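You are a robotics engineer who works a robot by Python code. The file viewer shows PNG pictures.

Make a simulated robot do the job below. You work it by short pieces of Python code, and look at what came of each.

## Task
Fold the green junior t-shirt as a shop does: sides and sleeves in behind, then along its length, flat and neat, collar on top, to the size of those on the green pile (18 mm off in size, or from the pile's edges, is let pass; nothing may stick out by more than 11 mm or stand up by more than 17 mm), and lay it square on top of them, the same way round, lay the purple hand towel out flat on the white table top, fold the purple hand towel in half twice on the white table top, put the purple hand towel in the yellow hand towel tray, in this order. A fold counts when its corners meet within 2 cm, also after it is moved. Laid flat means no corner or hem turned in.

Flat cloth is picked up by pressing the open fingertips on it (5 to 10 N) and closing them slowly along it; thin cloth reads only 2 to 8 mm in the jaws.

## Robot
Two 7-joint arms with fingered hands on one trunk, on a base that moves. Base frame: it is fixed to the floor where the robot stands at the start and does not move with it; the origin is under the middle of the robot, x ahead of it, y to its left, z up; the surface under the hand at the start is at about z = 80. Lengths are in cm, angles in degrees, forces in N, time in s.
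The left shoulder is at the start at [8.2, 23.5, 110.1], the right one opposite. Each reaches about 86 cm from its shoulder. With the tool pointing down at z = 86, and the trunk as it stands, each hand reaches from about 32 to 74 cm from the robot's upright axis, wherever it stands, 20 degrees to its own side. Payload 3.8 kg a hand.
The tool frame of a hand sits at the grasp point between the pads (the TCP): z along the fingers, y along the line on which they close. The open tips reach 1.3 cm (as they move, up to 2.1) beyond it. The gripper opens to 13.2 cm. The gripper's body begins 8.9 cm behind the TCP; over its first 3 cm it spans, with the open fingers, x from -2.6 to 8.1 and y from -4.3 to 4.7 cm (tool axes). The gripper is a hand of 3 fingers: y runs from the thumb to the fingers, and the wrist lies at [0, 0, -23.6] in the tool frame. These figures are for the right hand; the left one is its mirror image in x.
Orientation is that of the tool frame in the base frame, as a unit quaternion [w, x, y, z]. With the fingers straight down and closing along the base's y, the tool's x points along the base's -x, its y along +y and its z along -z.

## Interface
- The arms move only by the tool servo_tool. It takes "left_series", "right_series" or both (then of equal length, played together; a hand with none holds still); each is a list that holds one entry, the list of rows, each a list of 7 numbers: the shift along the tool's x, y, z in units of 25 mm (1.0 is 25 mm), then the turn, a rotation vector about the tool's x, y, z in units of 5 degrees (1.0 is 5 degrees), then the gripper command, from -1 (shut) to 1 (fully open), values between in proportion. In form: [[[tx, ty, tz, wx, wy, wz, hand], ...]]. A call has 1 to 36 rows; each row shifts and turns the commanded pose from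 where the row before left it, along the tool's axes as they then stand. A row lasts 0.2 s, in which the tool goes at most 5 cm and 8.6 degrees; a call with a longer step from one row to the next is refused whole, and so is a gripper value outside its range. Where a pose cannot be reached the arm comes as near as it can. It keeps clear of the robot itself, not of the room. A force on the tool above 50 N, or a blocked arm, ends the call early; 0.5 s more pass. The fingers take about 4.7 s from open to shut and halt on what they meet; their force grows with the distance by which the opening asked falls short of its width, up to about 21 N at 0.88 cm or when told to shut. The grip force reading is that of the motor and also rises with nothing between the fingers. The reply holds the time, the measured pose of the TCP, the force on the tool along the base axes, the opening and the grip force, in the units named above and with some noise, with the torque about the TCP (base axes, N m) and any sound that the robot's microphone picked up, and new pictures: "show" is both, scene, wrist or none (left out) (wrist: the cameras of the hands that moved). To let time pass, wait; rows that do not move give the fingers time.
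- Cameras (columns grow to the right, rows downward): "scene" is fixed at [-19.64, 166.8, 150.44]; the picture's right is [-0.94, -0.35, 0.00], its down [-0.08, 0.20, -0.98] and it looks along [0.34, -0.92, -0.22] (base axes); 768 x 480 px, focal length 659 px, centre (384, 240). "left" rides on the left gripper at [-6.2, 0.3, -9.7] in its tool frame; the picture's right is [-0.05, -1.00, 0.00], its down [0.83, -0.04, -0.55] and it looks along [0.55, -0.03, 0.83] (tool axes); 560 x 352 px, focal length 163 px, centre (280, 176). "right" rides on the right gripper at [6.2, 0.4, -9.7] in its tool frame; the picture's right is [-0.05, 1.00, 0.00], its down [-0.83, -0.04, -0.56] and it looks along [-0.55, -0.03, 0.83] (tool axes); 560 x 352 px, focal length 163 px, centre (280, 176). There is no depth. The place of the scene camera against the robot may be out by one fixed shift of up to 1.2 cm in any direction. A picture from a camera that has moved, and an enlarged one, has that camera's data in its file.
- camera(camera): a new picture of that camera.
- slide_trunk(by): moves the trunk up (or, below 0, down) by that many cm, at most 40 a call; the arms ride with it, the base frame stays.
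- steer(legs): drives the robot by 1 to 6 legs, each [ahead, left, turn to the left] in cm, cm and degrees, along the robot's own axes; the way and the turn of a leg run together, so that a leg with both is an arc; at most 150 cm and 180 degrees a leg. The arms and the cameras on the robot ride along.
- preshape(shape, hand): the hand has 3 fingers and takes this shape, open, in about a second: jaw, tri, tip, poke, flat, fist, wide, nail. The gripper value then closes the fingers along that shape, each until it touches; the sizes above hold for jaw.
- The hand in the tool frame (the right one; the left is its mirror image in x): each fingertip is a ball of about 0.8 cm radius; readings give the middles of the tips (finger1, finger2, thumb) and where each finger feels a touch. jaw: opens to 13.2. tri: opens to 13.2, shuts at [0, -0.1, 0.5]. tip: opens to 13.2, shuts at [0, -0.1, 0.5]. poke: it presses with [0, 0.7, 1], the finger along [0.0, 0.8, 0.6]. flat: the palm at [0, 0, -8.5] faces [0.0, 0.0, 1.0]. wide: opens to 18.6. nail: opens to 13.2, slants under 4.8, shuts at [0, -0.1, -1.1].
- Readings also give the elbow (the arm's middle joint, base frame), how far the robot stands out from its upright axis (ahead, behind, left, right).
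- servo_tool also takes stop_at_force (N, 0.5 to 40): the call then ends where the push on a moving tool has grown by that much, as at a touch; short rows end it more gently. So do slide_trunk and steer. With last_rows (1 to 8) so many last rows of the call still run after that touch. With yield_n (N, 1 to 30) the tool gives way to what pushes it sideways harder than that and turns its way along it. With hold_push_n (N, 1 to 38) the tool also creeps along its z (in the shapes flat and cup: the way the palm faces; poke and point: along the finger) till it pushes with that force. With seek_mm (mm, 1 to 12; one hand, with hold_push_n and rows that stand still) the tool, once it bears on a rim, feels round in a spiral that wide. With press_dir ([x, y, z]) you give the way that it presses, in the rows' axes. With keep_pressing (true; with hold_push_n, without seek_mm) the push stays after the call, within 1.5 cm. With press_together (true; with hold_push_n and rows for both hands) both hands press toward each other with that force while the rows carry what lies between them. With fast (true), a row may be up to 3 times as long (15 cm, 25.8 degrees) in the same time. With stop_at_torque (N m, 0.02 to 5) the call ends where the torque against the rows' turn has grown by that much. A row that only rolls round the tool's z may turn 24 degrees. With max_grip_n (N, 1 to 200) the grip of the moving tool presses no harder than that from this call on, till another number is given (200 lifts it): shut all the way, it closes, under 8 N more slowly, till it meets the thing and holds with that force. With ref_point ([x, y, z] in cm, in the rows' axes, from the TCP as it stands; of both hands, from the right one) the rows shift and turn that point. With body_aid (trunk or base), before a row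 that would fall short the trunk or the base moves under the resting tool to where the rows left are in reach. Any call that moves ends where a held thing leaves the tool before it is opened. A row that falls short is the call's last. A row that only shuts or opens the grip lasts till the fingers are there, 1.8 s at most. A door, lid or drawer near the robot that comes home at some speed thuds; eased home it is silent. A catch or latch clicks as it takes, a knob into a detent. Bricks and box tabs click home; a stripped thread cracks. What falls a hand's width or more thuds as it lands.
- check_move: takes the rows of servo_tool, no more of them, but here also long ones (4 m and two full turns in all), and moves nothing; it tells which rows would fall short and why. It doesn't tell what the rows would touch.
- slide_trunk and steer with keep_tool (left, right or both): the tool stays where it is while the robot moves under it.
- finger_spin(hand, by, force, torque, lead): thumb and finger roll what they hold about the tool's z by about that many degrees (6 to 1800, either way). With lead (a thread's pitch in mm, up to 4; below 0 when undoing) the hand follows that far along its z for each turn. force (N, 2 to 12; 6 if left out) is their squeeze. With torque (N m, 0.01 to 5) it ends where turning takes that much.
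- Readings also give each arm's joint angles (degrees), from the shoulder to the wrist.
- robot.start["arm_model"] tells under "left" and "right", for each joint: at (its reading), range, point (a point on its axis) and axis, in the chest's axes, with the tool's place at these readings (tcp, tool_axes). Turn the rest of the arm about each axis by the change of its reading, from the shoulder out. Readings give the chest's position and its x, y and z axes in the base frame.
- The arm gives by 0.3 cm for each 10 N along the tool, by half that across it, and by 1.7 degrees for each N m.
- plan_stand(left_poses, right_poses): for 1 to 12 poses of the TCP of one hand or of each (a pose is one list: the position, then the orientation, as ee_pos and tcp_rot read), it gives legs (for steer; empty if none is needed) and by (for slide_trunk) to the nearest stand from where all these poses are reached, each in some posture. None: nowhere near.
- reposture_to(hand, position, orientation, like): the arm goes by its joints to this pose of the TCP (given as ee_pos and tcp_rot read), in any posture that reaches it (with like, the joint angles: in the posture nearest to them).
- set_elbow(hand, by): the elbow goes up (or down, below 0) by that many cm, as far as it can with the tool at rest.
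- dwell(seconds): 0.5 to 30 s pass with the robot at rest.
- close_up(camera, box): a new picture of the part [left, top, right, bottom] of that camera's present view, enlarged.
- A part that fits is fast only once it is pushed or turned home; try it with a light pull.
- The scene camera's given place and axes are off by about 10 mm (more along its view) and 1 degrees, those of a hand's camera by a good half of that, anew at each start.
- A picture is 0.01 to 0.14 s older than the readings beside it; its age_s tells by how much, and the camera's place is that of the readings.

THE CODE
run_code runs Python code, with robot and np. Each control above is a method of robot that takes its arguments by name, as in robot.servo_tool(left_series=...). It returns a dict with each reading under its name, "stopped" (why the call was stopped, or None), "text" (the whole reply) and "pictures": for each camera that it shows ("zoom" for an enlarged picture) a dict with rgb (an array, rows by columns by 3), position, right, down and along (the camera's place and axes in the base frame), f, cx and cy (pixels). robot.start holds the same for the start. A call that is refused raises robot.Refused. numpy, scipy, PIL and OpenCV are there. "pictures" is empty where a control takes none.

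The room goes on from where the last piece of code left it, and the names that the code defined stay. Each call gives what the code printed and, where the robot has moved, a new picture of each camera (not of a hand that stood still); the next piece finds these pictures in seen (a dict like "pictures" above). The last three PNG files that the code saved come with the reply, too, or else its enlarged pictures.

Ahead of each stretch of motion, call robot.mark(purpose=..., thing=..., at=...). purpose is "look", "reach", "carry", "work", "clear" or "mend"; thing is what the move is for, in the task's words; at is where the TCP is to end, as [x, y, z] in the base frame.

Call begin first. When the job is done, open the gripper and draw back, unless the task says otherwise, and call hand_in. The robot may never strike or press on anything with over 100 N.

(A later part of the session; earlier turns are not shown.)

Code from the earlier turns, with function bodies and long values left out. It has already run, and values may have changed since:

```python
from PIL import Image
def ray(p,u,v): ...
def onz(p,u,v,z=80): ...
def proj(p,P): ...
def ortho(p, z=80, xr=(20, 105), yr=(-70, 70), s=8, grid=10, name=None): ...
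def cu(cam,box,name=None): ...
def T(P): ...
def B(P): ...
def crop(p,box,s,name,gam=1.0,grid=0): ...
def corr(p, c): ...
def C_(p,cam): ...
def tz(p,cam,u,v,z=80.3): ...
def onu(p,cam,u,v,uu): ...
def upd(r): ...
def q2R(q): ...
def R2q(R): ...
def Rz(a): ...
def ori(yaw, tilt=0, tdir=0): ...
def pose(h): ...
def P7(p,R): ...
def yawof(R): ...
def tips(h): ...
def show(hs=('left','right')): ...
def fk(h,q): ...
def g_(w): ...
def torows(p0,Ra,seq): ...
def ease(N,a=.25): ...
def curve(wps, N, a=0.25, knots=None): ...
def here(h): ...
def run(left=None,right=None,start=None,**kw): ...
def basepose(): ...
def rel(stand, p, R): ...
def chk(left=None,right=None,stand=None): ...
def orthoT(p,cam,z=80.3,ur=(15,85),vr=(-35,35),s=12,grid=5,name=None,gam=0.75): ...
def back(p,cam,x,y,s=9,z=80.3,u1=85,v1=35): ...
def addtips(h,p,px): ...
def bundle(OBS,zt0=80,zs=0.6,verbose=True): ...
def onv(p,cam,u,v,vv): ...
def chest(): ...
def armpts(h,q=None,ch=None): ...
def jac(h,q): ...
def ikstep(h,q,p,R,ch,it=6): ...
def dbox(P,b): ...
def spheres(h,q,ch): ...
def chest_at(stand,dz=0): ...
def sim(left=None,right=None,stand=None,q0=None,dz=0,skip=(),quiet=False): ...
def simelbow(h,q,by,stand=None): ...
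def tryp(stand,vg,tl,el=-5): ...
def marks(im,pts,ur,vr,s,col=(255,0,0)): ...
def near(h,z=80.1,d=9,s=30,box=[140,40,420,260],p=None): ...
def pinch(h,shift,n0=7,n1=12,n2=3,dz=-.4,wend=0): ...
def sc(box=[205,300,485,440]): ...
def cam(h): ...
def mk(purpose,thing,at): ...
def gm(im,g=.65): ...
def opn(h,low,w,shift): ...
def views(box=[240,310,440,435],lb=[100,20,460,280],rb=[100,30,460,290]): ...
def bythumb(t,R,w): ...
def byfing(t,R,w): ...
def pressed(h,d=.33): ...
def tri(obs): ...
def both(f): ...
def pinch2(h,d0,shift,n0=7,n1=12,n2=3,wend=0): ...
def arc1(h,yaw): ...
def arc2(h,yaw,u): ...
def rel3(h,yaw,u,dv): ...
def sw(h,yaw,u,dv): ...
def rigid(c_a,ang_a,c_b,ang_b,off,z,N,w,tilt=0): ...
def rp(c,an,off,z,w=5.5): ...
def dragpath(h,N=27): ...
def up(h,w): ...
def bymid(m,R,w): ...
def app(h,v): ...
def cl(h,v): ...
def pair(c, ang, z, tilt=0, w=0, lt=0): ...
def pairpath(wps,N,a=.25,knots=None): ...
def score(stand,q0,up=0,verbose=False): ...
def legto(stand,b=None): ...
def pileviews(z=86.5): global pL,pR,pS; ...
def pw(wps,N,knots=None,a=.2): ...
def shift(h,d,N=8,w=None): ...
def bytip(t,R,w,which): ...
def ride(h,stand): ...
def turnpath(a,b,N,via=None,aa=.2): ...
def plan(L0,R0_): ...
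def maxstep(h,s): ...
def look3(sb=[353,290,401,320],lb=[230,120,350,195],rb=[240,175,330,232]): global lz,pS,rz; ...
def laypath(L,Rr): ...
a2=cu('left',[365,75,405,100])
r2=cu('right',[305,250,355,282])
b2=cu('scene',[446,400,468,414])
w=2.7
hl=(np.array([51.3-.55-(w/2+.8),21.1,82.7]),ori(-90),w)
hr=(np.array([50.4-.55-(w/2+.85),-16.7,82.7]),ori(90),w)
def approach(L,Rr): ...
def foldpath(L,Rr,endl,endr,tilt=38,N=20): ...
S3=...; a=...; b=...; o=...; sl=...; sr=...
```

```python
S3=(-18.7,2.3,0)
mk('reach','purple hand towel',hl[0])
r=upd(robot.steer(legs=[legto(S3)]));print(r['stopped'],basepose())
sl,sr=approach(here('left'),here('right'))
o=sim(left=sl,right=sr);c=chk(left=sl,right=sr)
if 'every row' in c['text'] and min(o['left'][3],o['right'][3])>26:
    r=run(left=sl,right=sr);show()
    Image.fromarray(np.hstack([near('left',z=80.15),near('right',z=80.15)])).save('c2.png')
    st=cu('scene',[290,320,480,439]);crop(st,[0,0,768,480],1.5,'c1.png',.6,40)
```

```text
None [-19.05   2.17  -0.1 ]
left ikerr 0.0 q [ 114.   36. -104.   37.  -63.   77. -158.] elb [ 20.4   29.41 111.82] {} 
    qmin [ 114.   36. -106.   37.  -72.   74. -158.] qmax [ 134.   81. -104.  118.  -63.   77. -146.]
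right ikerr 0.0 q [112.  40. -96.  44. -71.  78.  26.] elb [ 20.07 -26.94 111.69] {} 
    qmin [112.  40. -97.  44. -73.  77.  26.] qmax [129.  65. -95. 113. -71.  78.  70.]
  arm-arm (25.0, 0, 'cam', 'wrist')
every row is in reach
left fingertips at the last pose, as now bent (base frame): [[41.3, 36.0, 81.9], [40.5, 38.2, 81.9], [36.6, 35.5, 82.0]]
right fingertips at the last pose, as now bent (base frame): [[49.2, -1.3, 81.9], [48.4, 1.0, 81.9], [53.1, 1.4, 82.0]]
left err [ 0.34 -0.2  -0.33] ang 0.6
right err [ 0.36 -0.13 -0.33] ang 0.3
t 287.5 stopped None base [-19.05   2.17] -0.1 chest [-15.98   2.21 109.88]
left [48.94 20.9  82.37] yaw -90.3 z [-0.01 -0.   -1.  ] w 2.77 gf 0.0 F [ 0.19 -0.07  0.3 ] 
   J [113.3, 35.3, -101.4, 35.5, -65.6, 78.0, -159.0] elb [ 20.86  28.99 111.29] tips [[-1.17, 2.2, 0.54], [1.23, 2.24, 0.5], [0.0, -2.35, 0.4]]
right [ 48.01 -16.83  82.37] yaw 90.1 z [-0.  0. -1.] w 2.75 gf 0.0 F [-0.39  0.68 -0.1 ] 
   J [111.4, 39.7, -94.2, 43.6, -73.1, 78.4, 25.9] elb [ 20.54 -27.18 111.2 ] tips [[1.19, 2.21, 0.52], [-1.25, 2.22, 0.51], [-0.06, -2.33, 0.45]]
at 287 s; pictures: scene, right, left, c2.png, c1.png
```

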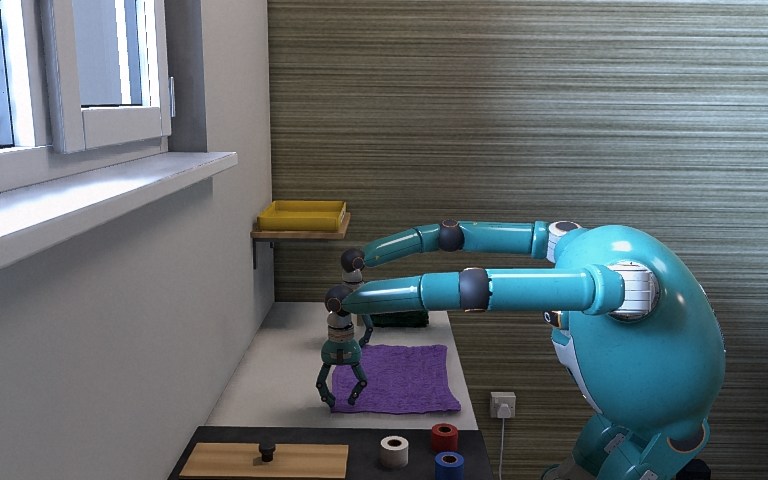

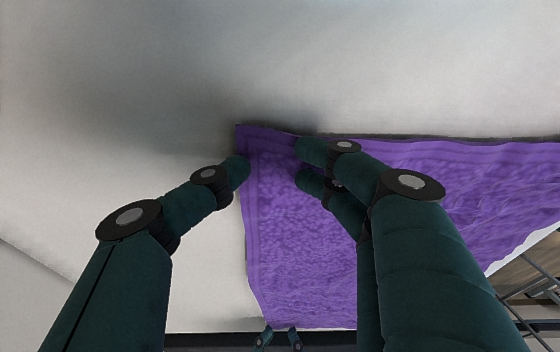

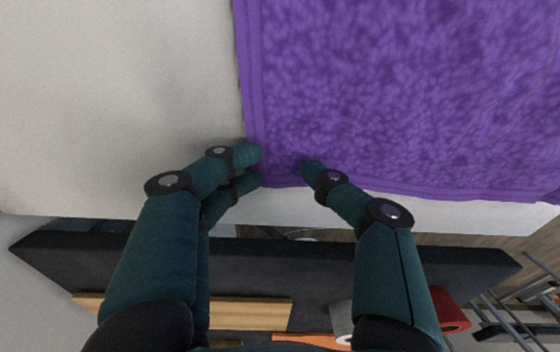

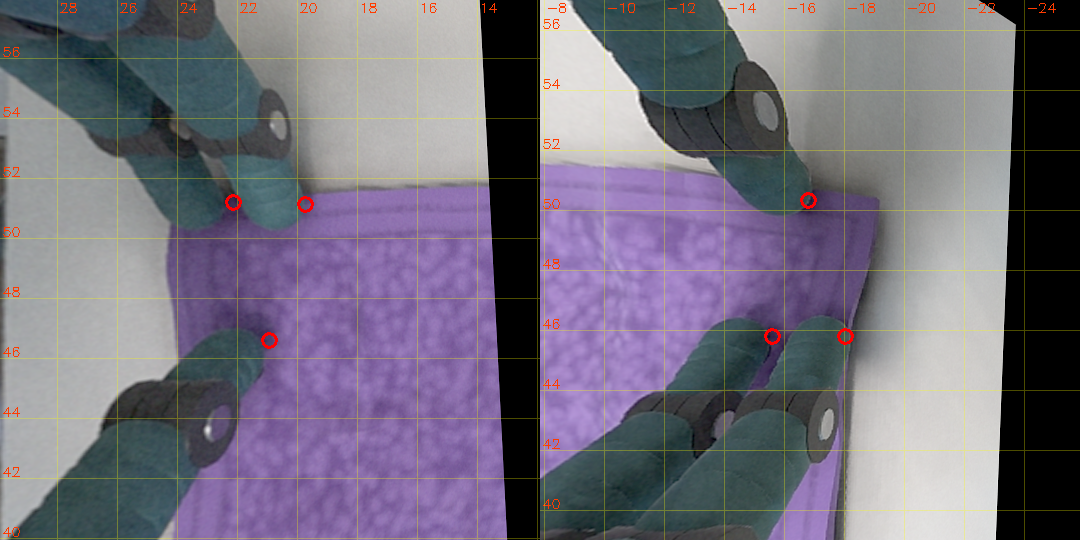

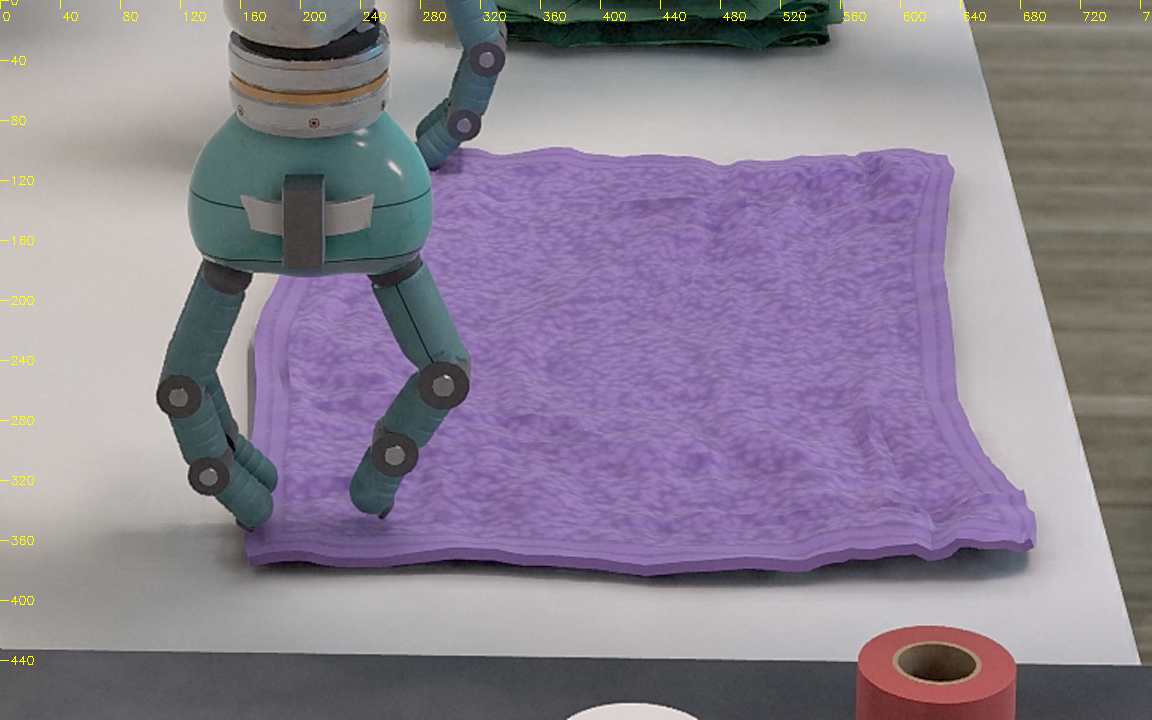

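```python
sl=pinch2('left',[-.35,.3,-.8],[-1.0,0,0],n0=6,n1=10,n2=3)
sr=pinch2('right',[-.1,.6,-.8],[-1.0,0,0],n0=6,n1=10,n2=3)
mk('reach','purple hand towel',sl[-1][0])
r=run(left=sl,right=sr,hold_push_n=7,max_grip_n=12);show();print(tips('left'),tips('right'))
views(box=[300,380,380,430],lb=[200,100,360,200],rb=[200,100,360,200])
```

```text
left err [ 0.14  0.   -0.31] ang 0.5
right err [ 0.05  0.02 -0.12] ang 0.4
t 291.6 stopped None base [-19.05   2.17] -0.1 chest [-16.07   2.19 109.87]
left [47.73 21.2  81.26] yaw -90.2 z [ 0.  0. -1.] w 1.09 gf 12.0 F [ 1.92 -0.27  6.7 ] 
   J [113.2, 39.4, -102.0, 44.7, -67.0, 74.4, -154.5] elb [ 20.56  31.37 111.83] tips [[-1.22, 1.02, 0.38], [1.15, 1.04, 0.38], [-0.11, -0.88, 0.27]]
right [ 46.95 -16.22  81.45] yaw 90.1 z [ 0.  0. -1.] w 0.91 gf 11.6 F [ 1.19 -0.54  6.8 ] 
   J [111.0, 41.6, -94.6, 49.4, -74.1, 76.3, 29.6] elb [ 20.27 -28.23 111.2 ] tips [[1.14, 0.66, 0.28], [-1.13, 0.75, 0.48], [-0.02, -0.89, 0.22]]
[[48.75 19.98 80.88]
 [48.77 22.35 80.88]
 [46.85 21.1  80.99]] [[ 46.3  -17.36  81.16]
 [ 46.2  -15.09  80.97]
 [ 47.85 -16.2   81.23]]
at 292 s; pictures: scene, right, left, c1.png, c2.png
```

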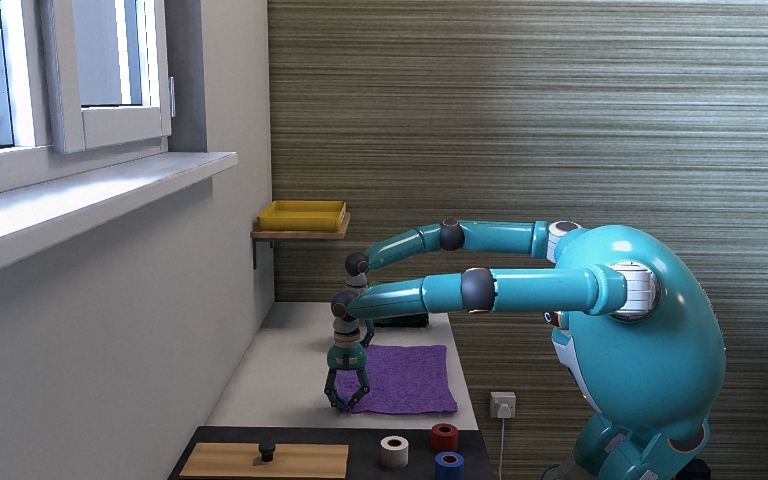

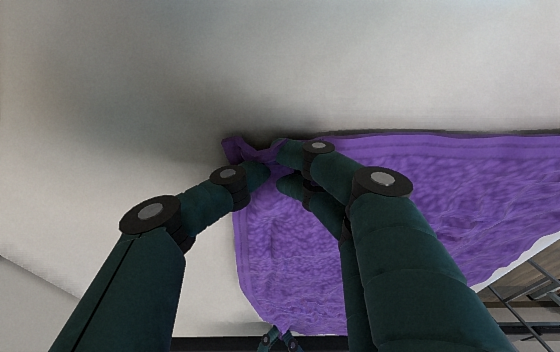

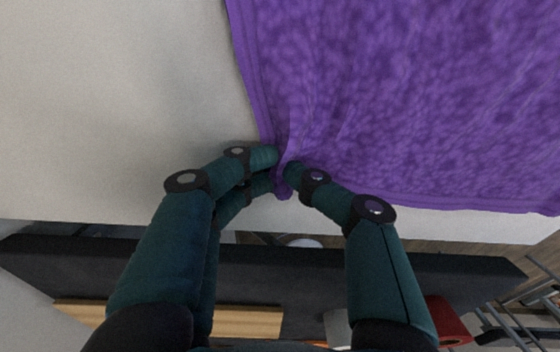

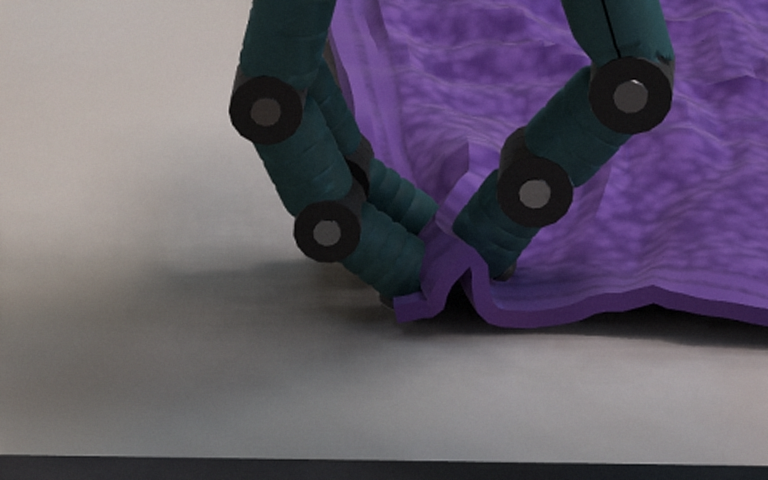

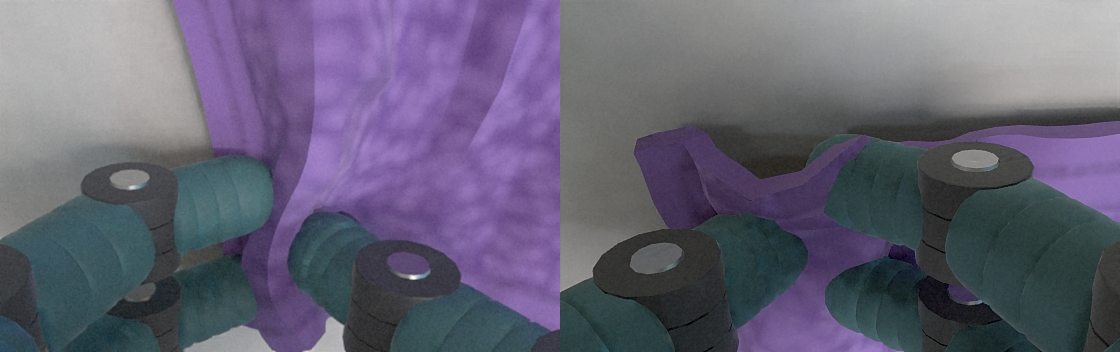

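```python
st=cu('scene',[290,320,480,439])
Image.fromarray(orthoT(st,'scene',z=80.2,ur=(16,56),vr=(-22,30),s=14,grid=2,gam=.6)).save('c3.png')
L=pressed('left',.22);Rr_=pressed('right',.22)
a,b=foldpath(L,Rr_,[26.2,21.0,82.8],[25.3,-15.9,82.8],28,N=20)
o2=sim(left=a,right=b);c=chk(left=a,right=b)
if 'every row' in c['text']:
    mk('work','purple hand towel',a[-1][0])
    r=run(left=a,right=b,start={'left':L,'right':Rr_});show()
    st=cu('scene',[340,320,490,439]);crop(st,[0,0,768,480],1.5,'c1.png',.6,40)
    Image.fromarray(np.hstack([near('left',z=80.3),near('right',z=80.3)])).save('c2.png')
```

```text
left ikerr 0.0 q [ 124.   72. -116.  138. -130.   62.  -74.] elb [ 12.07  46.03 119.76] {} 
    qmin [ 113.   40. -116.   45. -130.   59. -154.] qmax [ 131.   73. -102.  138.  -67.   74.  -74.]
right ikerr 0.0 q [ 115.   73. -105.  139. -130.   69.  104.] elb [ 12.11 -42.64 116.89] {} 
    qmin [ 111.   42. -105.   50. -130.   65.   30.] qmax [123.  74. -95. 139. -74.  76. 104.]
  arm-arm (24.8, 19, 'cam', 'wrist')
every row is in reach
left fingertips at the last pose, as now bent (base frame): [[18.8, 27.8, 82.6], [17.9, 30.1, 82.6], [16.7, 28.3, 81.9]]
right fingertips at the last pose, as now bent (base frame): [[29.1, -7.6, 82.0], [28.2, -5.3, 81.8], [30.0, -6.0, 82.8]]
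left err [-0.13 -0.11 -0.08] ang 0.5
right err [-0.07  0.04 -0.01] ang 0.5
t 296.0 stopped None base [-19.05   2.17] -0.1 chest [-15.98   2.19 109.92]
left [26.07 20.89 82.72] yaw -89.9 z [ 0.46 -0.   -0.89] w 0.67 gf 12.2 F [0.2  0.25 0.4 ] 
   J [122.2, 72.1, -113.7, 137.8, -129.7, 63.0, -74.9] elb [ 12.1   46.37 119.2 ] tips [[-1.2, 0.97, 0.46], [1.23, 0.95, 0.56], [-0.03, -0.75, 0.19]]
right [ 25.23 -15.86  82.79] yaw 89.7 z [ 0.46 -0.   -0.89] w 0.56 gf 12.1 F [-0.06  0.13 -0.2 ] 
   J [113.1, 72.7, -102.7, 139.4, -129.5, 69.9, 103.2] elb [ 12.18 -42.83 116.3 ] tips [[1.24, 0.3, 0.34], [-1.13, 0.75, 0.48], [0.0, -0.77, 0.21]]
at 296 s; pictures: scene, right, left, c3.png, c1.png, c2.png
```

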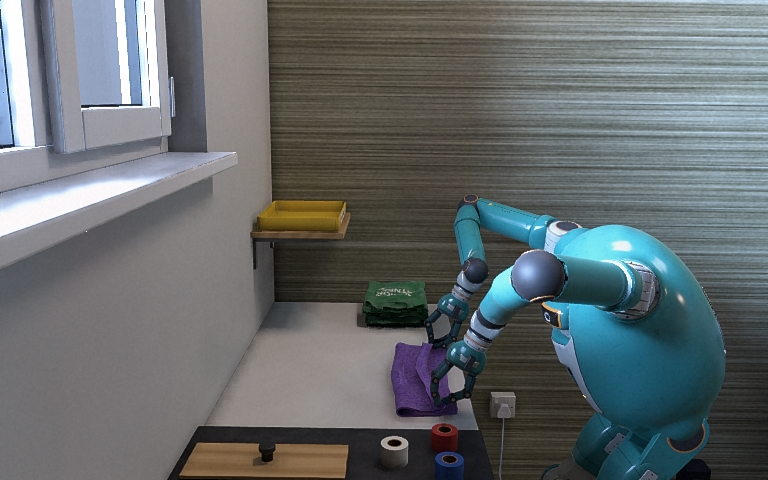

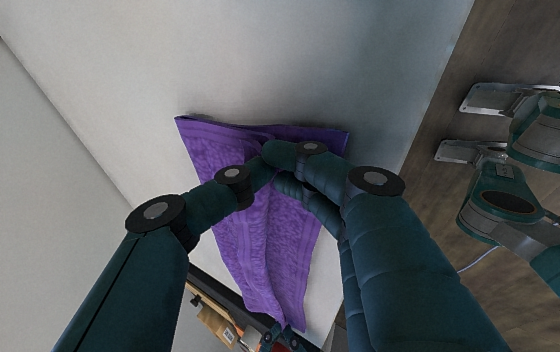

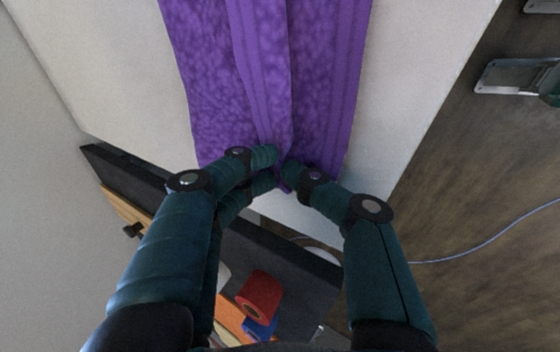

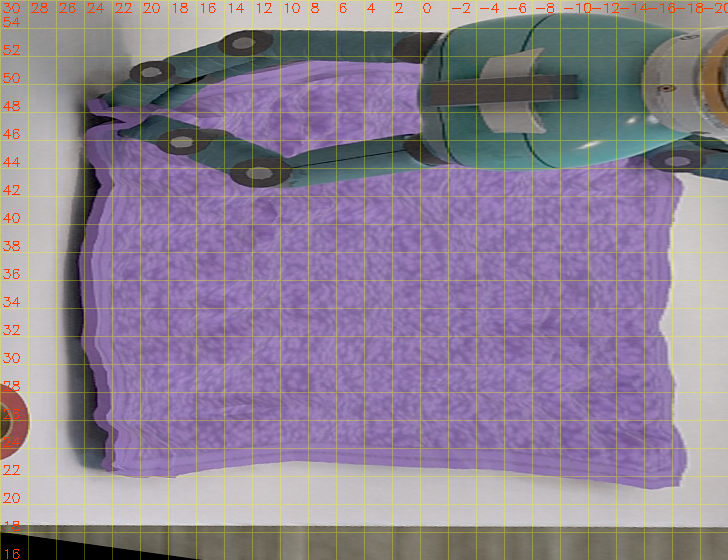

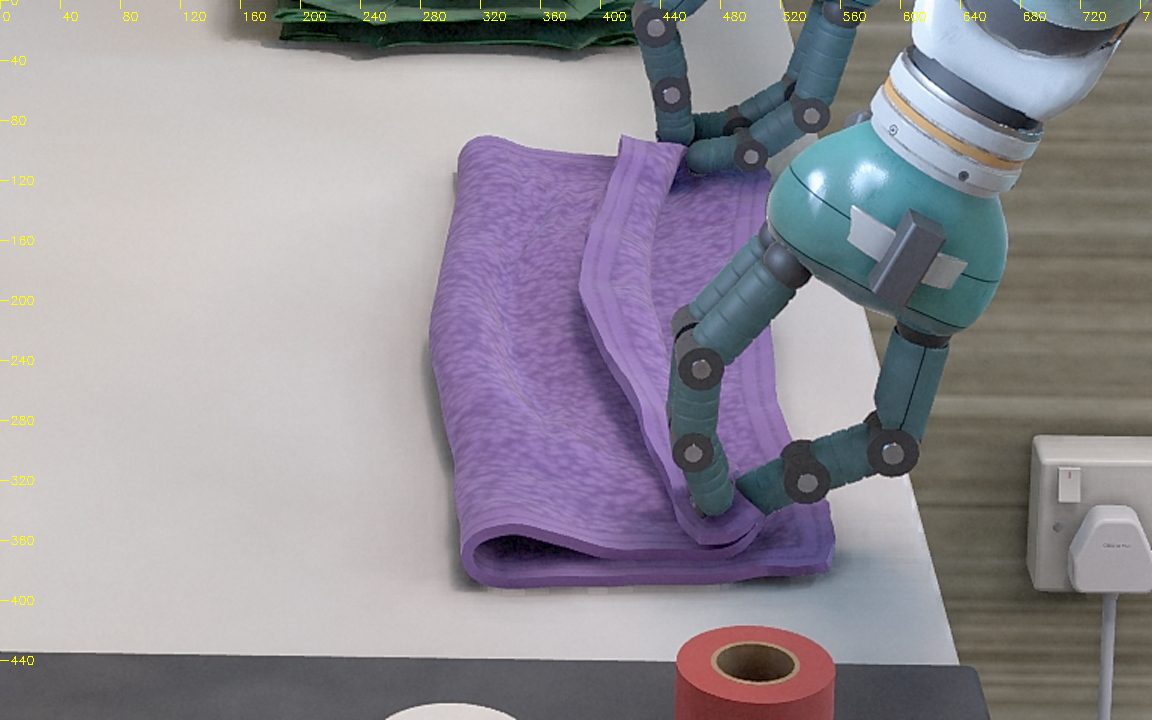

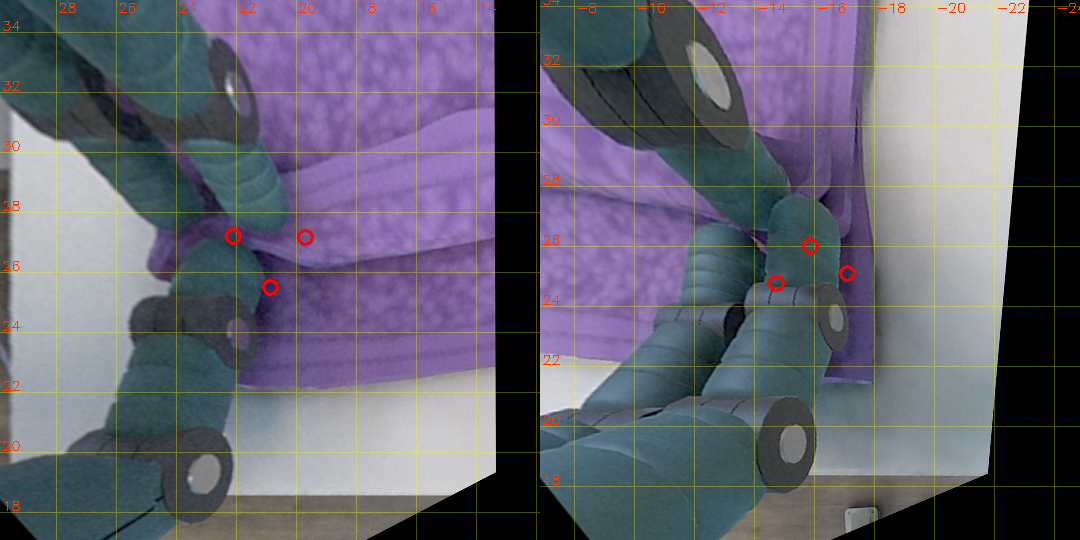

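```python
for nm,(x,y),v in [('L apex',(509,345),24.3),('L free end',(462,357),24.3),('NL',(555,375),23.8),('R apex',(457,99),-17),('R free end',(413,90),-17),('NR',(514,115),-17.9),('fold L',(307,375),24.5),('fold R',(304,105),-17.5)]:
    print(nm,onv(st,'scene',x,y,v))
rz=cu('right',[220,100,360,188]);crop(rz,[0,0,560,352],2,'c1.png',.5,20)
p2=cu('scene',[410,325,458,355]);crop(p2,[0,0,768,480],1.3,'c2.png',.55,40)
p3=cu('scene',[415,392,463,422]);crop(p3,[0,0,768,480],1.3,'c3.png',.55,40)
```

```text
L apex [25.08 24.3  82.72]
L free end [27.7  24.3  81.96]
NL [22.37 23.8  80.66]
R apex [ 25.08 -17.    81.08]
R free end [ 28.23 -17.    81.73]
NR [ 20.88 -17.9   79.55]
fold L [36.4  24.5  80.86]
fold R [ 35.99 -17.5   80.3 ]
at 296 s; pictures: c1.png, c2.png, c3.png
```

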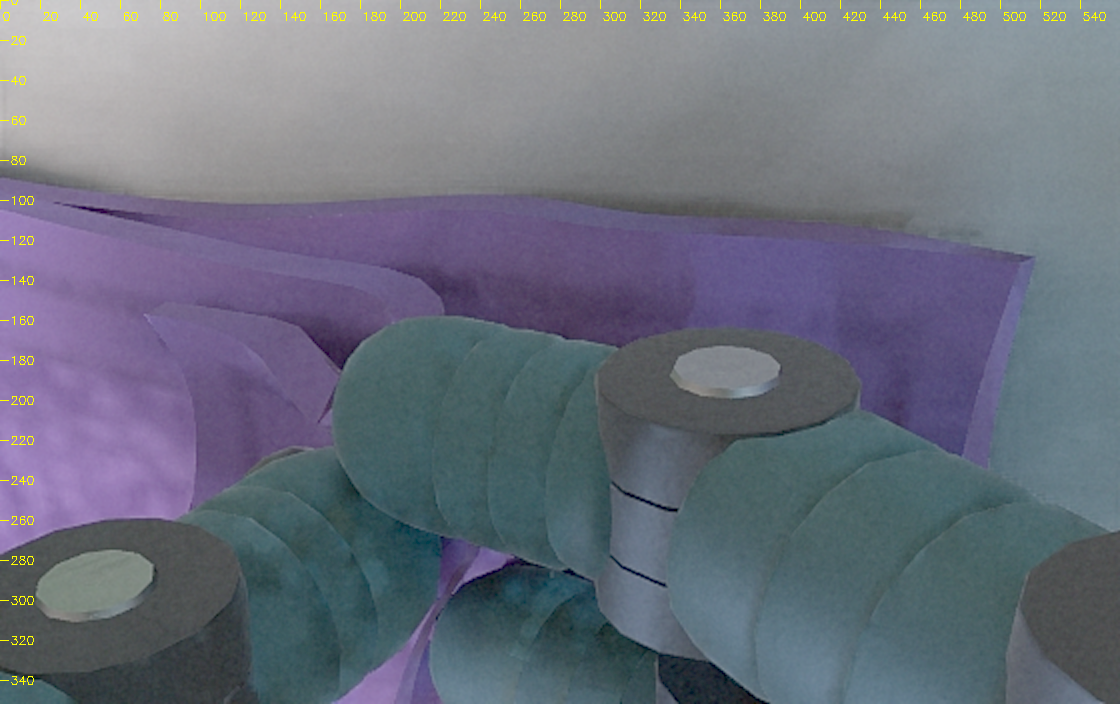

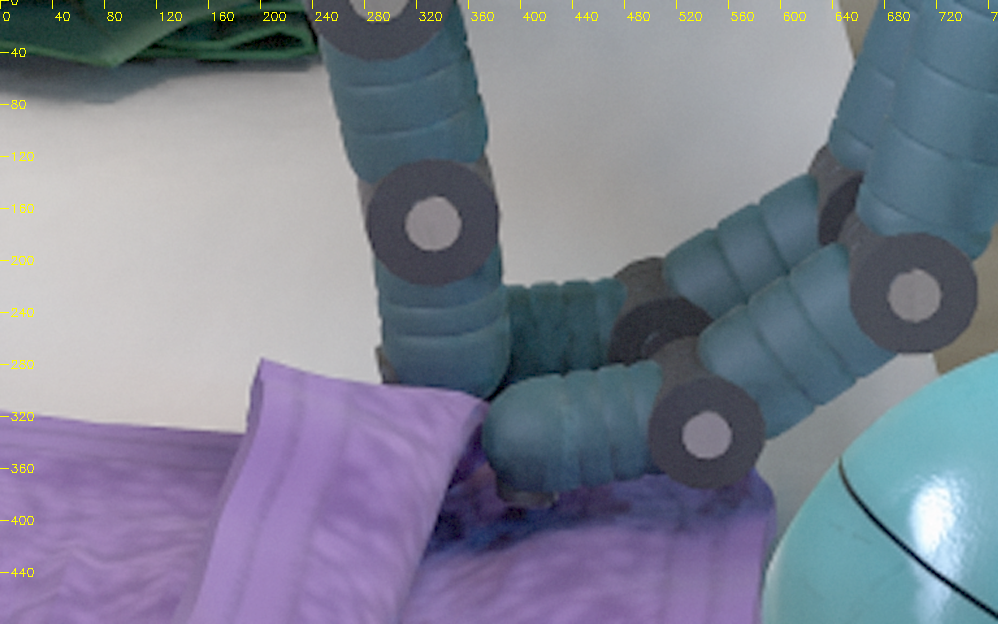

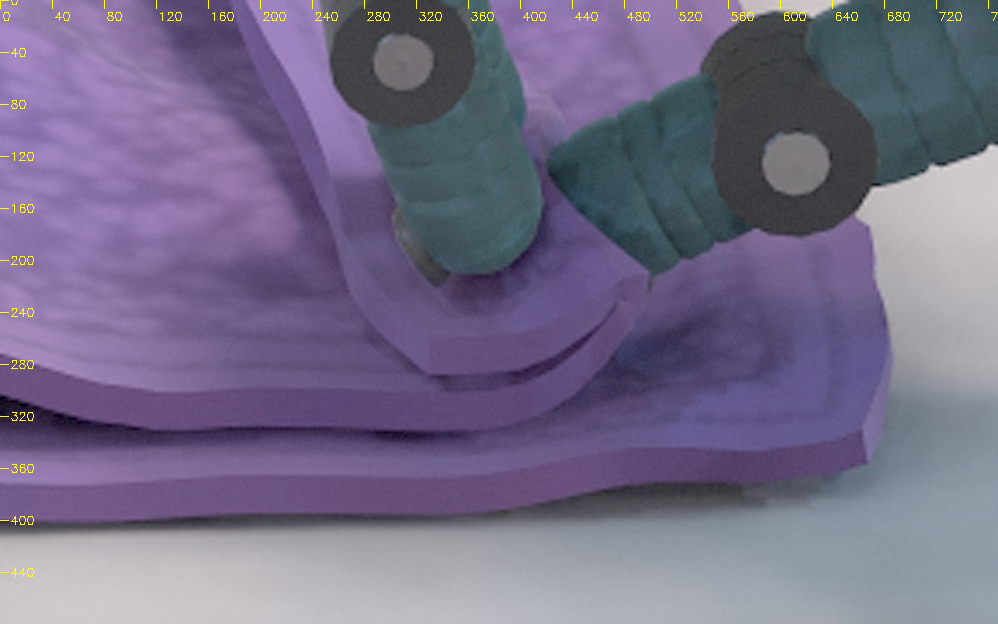

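```python
out={}
for h,yaw in(('left',-90),('right',90)):
    p,R,_=here(h)
    a=(p+[.3,0,.7],ori(yaw,24,0),4.2)
    b=(p+[-3.5,0,.4],ori(yaw,12,0),4.2)
    c_=(p+[-7.5,0,.3],ori(yaw,2,0),4.2)
    d=(p+[-7.5,0,6],ori(yaw,0,0),4.2)
    out[h]=curve([(p,R,.6),a],7,.15)+[a]+curve([a,b,c_],9,.25)
o=sim(**out);c=chk(**out)
if 'every row' in c['text']:
    mk('clear','purple hand towel',out['left'][-1][0])
    r=run(**out);show()
    st=cu('scene',[370,325,500,425]);crop(st,[0,0,768,480],1.5,'c1.png',.6,40)
    Image.fromarray(np.hstack([near('left',z=80.5,box=[60,20,420,260]),near('right',z=80.5,box=[60,20,420,260])])).save('c2.png')
```

```text
left ikerr 0.0 q [ 130.   72. -116.  134.  -92.   59.  -96.] elb [ 11.47  45.79 121.99] {} 
    qmin [ 123.   72. -116.  134. -129.   58.  -96.] qmax [ 130.   72. -114.  138.  -92.   63.  -75.]
right ikerr 0.0 q [ 120.   74. -104.  135.  -94.   66.   86.] elb [ 11.6  -42.65 118.9 ] {} 
    qmin [ 113.   73. -104.  135. -129.   65.   86.] qmax [ 120.   74. -103.  139.  -94.   70.  103.]
  arm-arm (24.6, 16, 'cam', 'wrist')
every row is in reach
left fingertips at the last pose, as now bent (base frame): [[11.7, 25.2, 82.5], [10.9, 27.5, 82.5], [9.6, 25.7, 82.8]]
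right fingertips at the last pose, as now bent (base frame): [[22.2, -10.1, 82.8], [21.0, -8.0, 82.6], [22.8, -8.6, 82.9]]
left err [ 0.02 -0.   -0.01] ang 0.4
right err [ 0.01 -0.01 -0.07] ang 0.1
t 299.8 stopped None base [-19.05   2.17] -0.1 chest [-15.99   2.2  109.84]
left [18.59 20.89 83.01] yaw -90.0 z [ 0.04  0.   -1.  ] w 4.13 gf 0.0 F [0.29 0.21 0.1 ] 
   J [127.5, 73.3, -113.1, 134.0, -92.6, 60.6, -95.9] elb [ 11.4   46.26 121.1 ] tips [[-1.29, 2.92, 0.44], [1.17, 2.87, 0.51], [0.0, -2.96, 0.47]]
right [ 17.74 -15.87  83.02] yaw 90.1 z [ 0.03 -0.   -1.  ] w 4.06 gf 0.0 F [ 0.28 -0.1   0.3 ] 
   J [117.8, 74.3, -101.0, 135.5, -94.1, 67.3, 85.6] elb [ 11.52 -42.93 118.11] tips [[1.17, 2.92, 0.6], [-1.19, 2.9, 0.61], [0.04, -3.02, 0.37]]
at 300 s; pictures: scene, right, left, c1.png, c2.png
```

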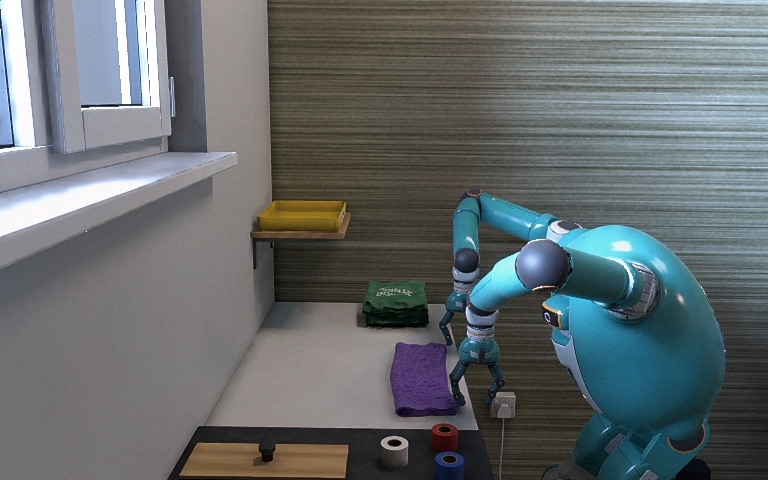

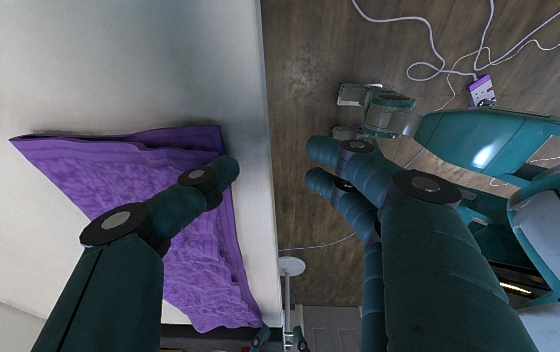

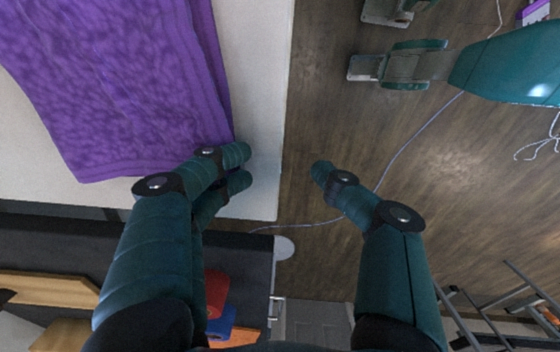

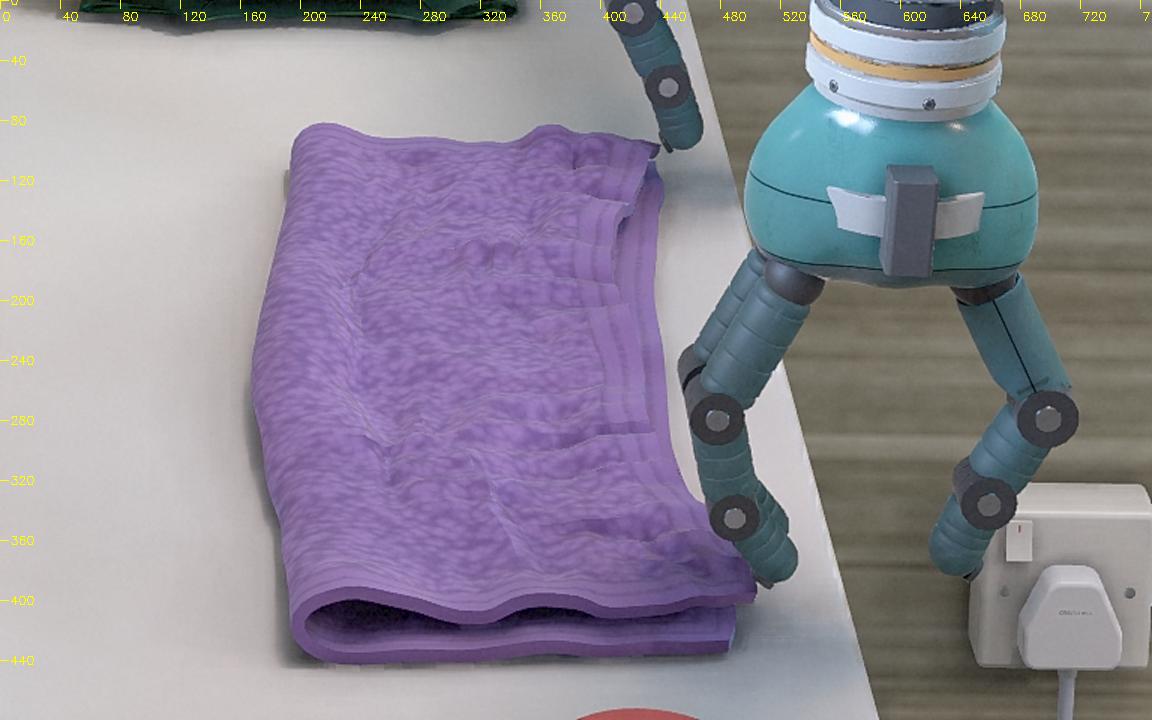

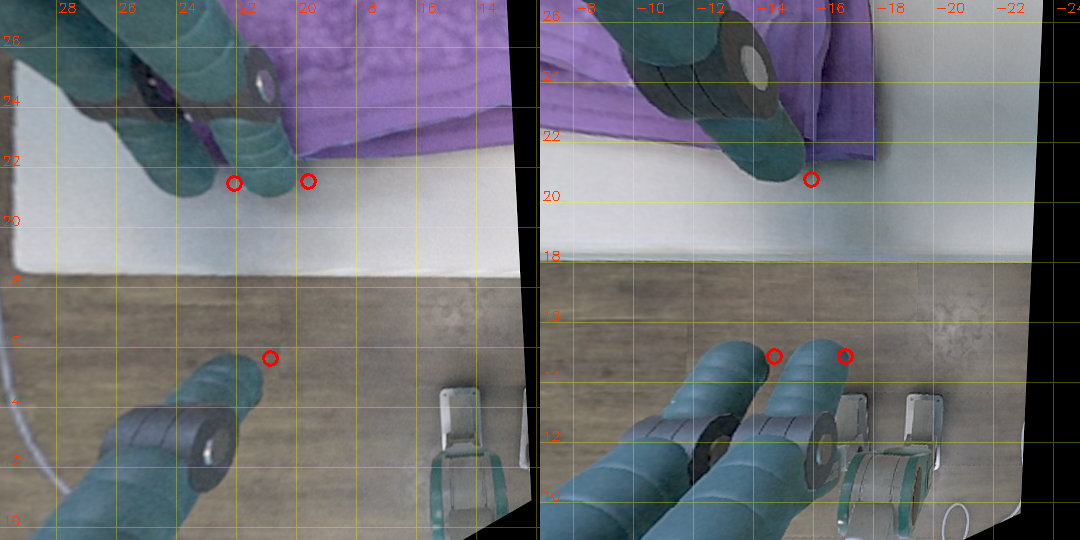

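```python
rz=cu('right',[120,100,260,188]);crop(rz,[0,0,560,352],2,'c1.png',.5,20)
p2=cu('scene',[410,330,458,360]);crop(p2,[0,0,768,480],1.3,'c2.png',.55,40)
p3=cu('scene',[422,395,470,425]);crop(p3,[0,0,768,480],1.3,'c3.png',.55,40)
lz=cu('left',[160,130,280,205])
```

```text
at 300 s; pictures: c1.png, c2.png, c3.png
```

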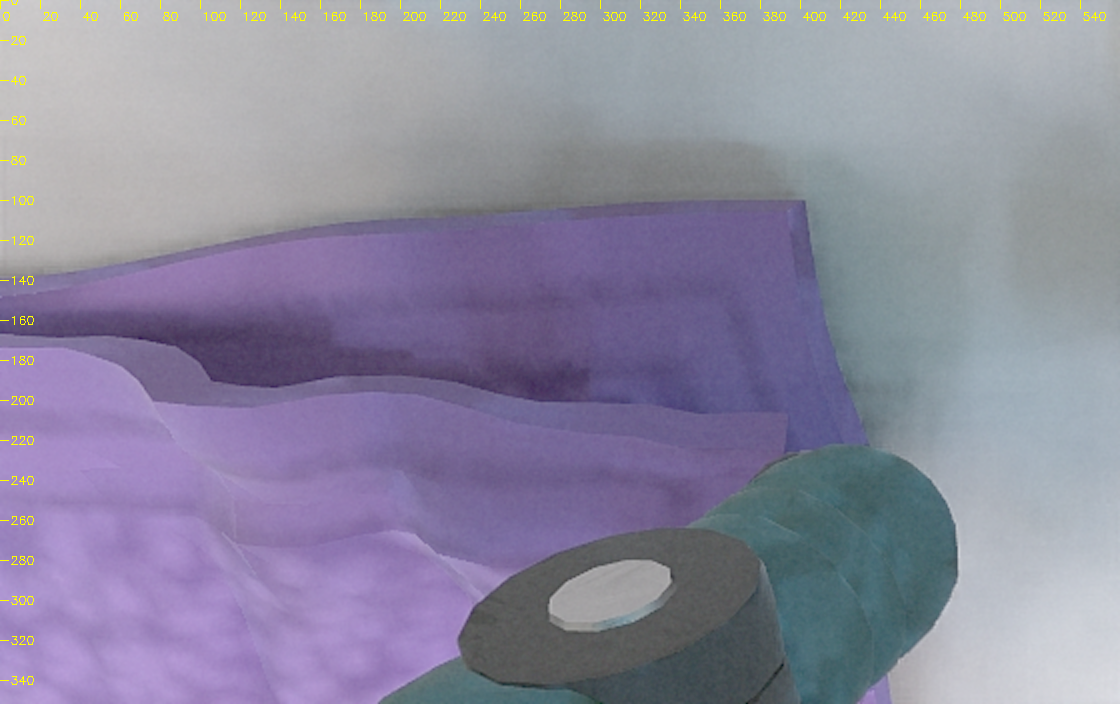

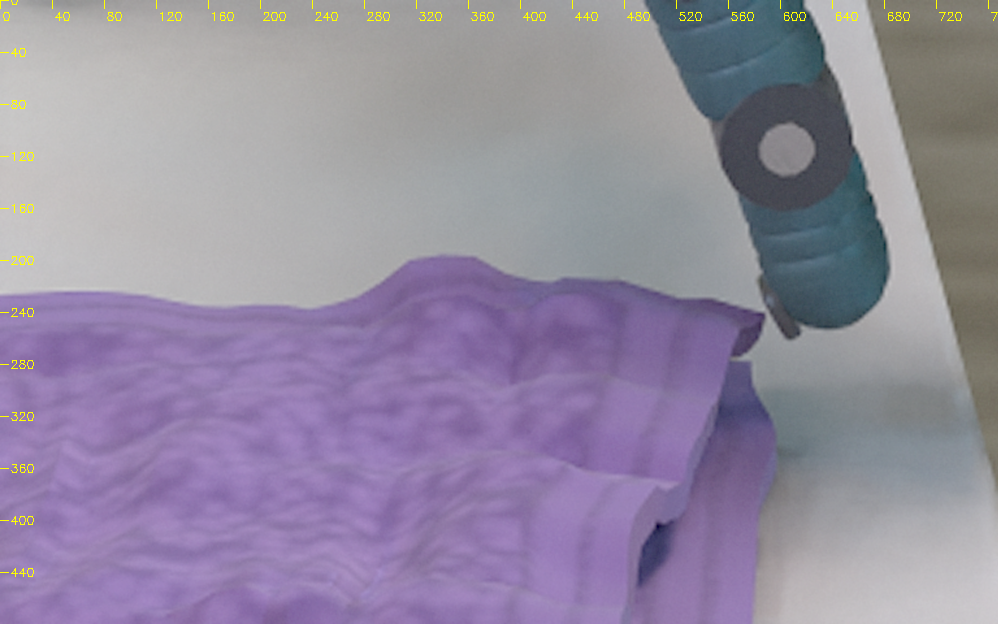

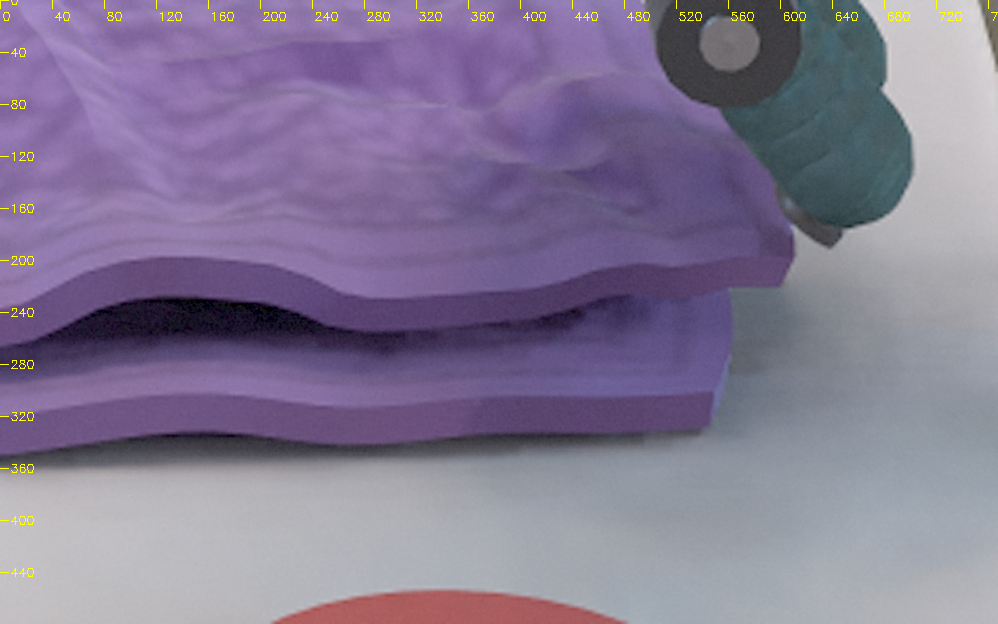

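```python
A=tri([('right',rz,392,214),('scene',p2,584,252)]);Bq=tri([('right',rz,399,102),('scene',p2,577,283)])
print('R top',A,'R bot',Bq,A[0]-Bq[0])
print('R top-layer side edge',[tri([('right',rz,x,y),('scene',p2,xx,yy)]) for x,y,xx,yy in[(40,172,340,200),(190,193,460,218)]])
r4=cu('right',[185,285,285,348]);crop(r4,[0,0,560,352],2,'c1.png',.5,20)
crop(lz,[0,0,560,352],2,'c2.png',.5,20)
pL=cam('left');pR=cam('right')
kw=dict(z=80.8,ur=(18,42),vr=(-22,28),s=20,grid=2,gam=.6)
Image.fromarray(np.vstack([orthoT(pL,'left',**kw),orthoT(pR,'right',**kw)])).save('c3.png')
```

```text
R top (array([ 21.52, -16.23,  81.16]), [0.27, 0.25]) R bot (array([ 21.44, -17.85,  79.91]), [0.24, 0.23]) [0.08 1.62 1.25]
R top-layer side edge [(array([ 26.08, -17.51,  82.  ]), [0.9, 0.68]), (array([ 24.  , -17.  ,  81.81]), [0.81, 0.67])]
at 300 s; pictures: c1.png, c2.png, c3.png
```

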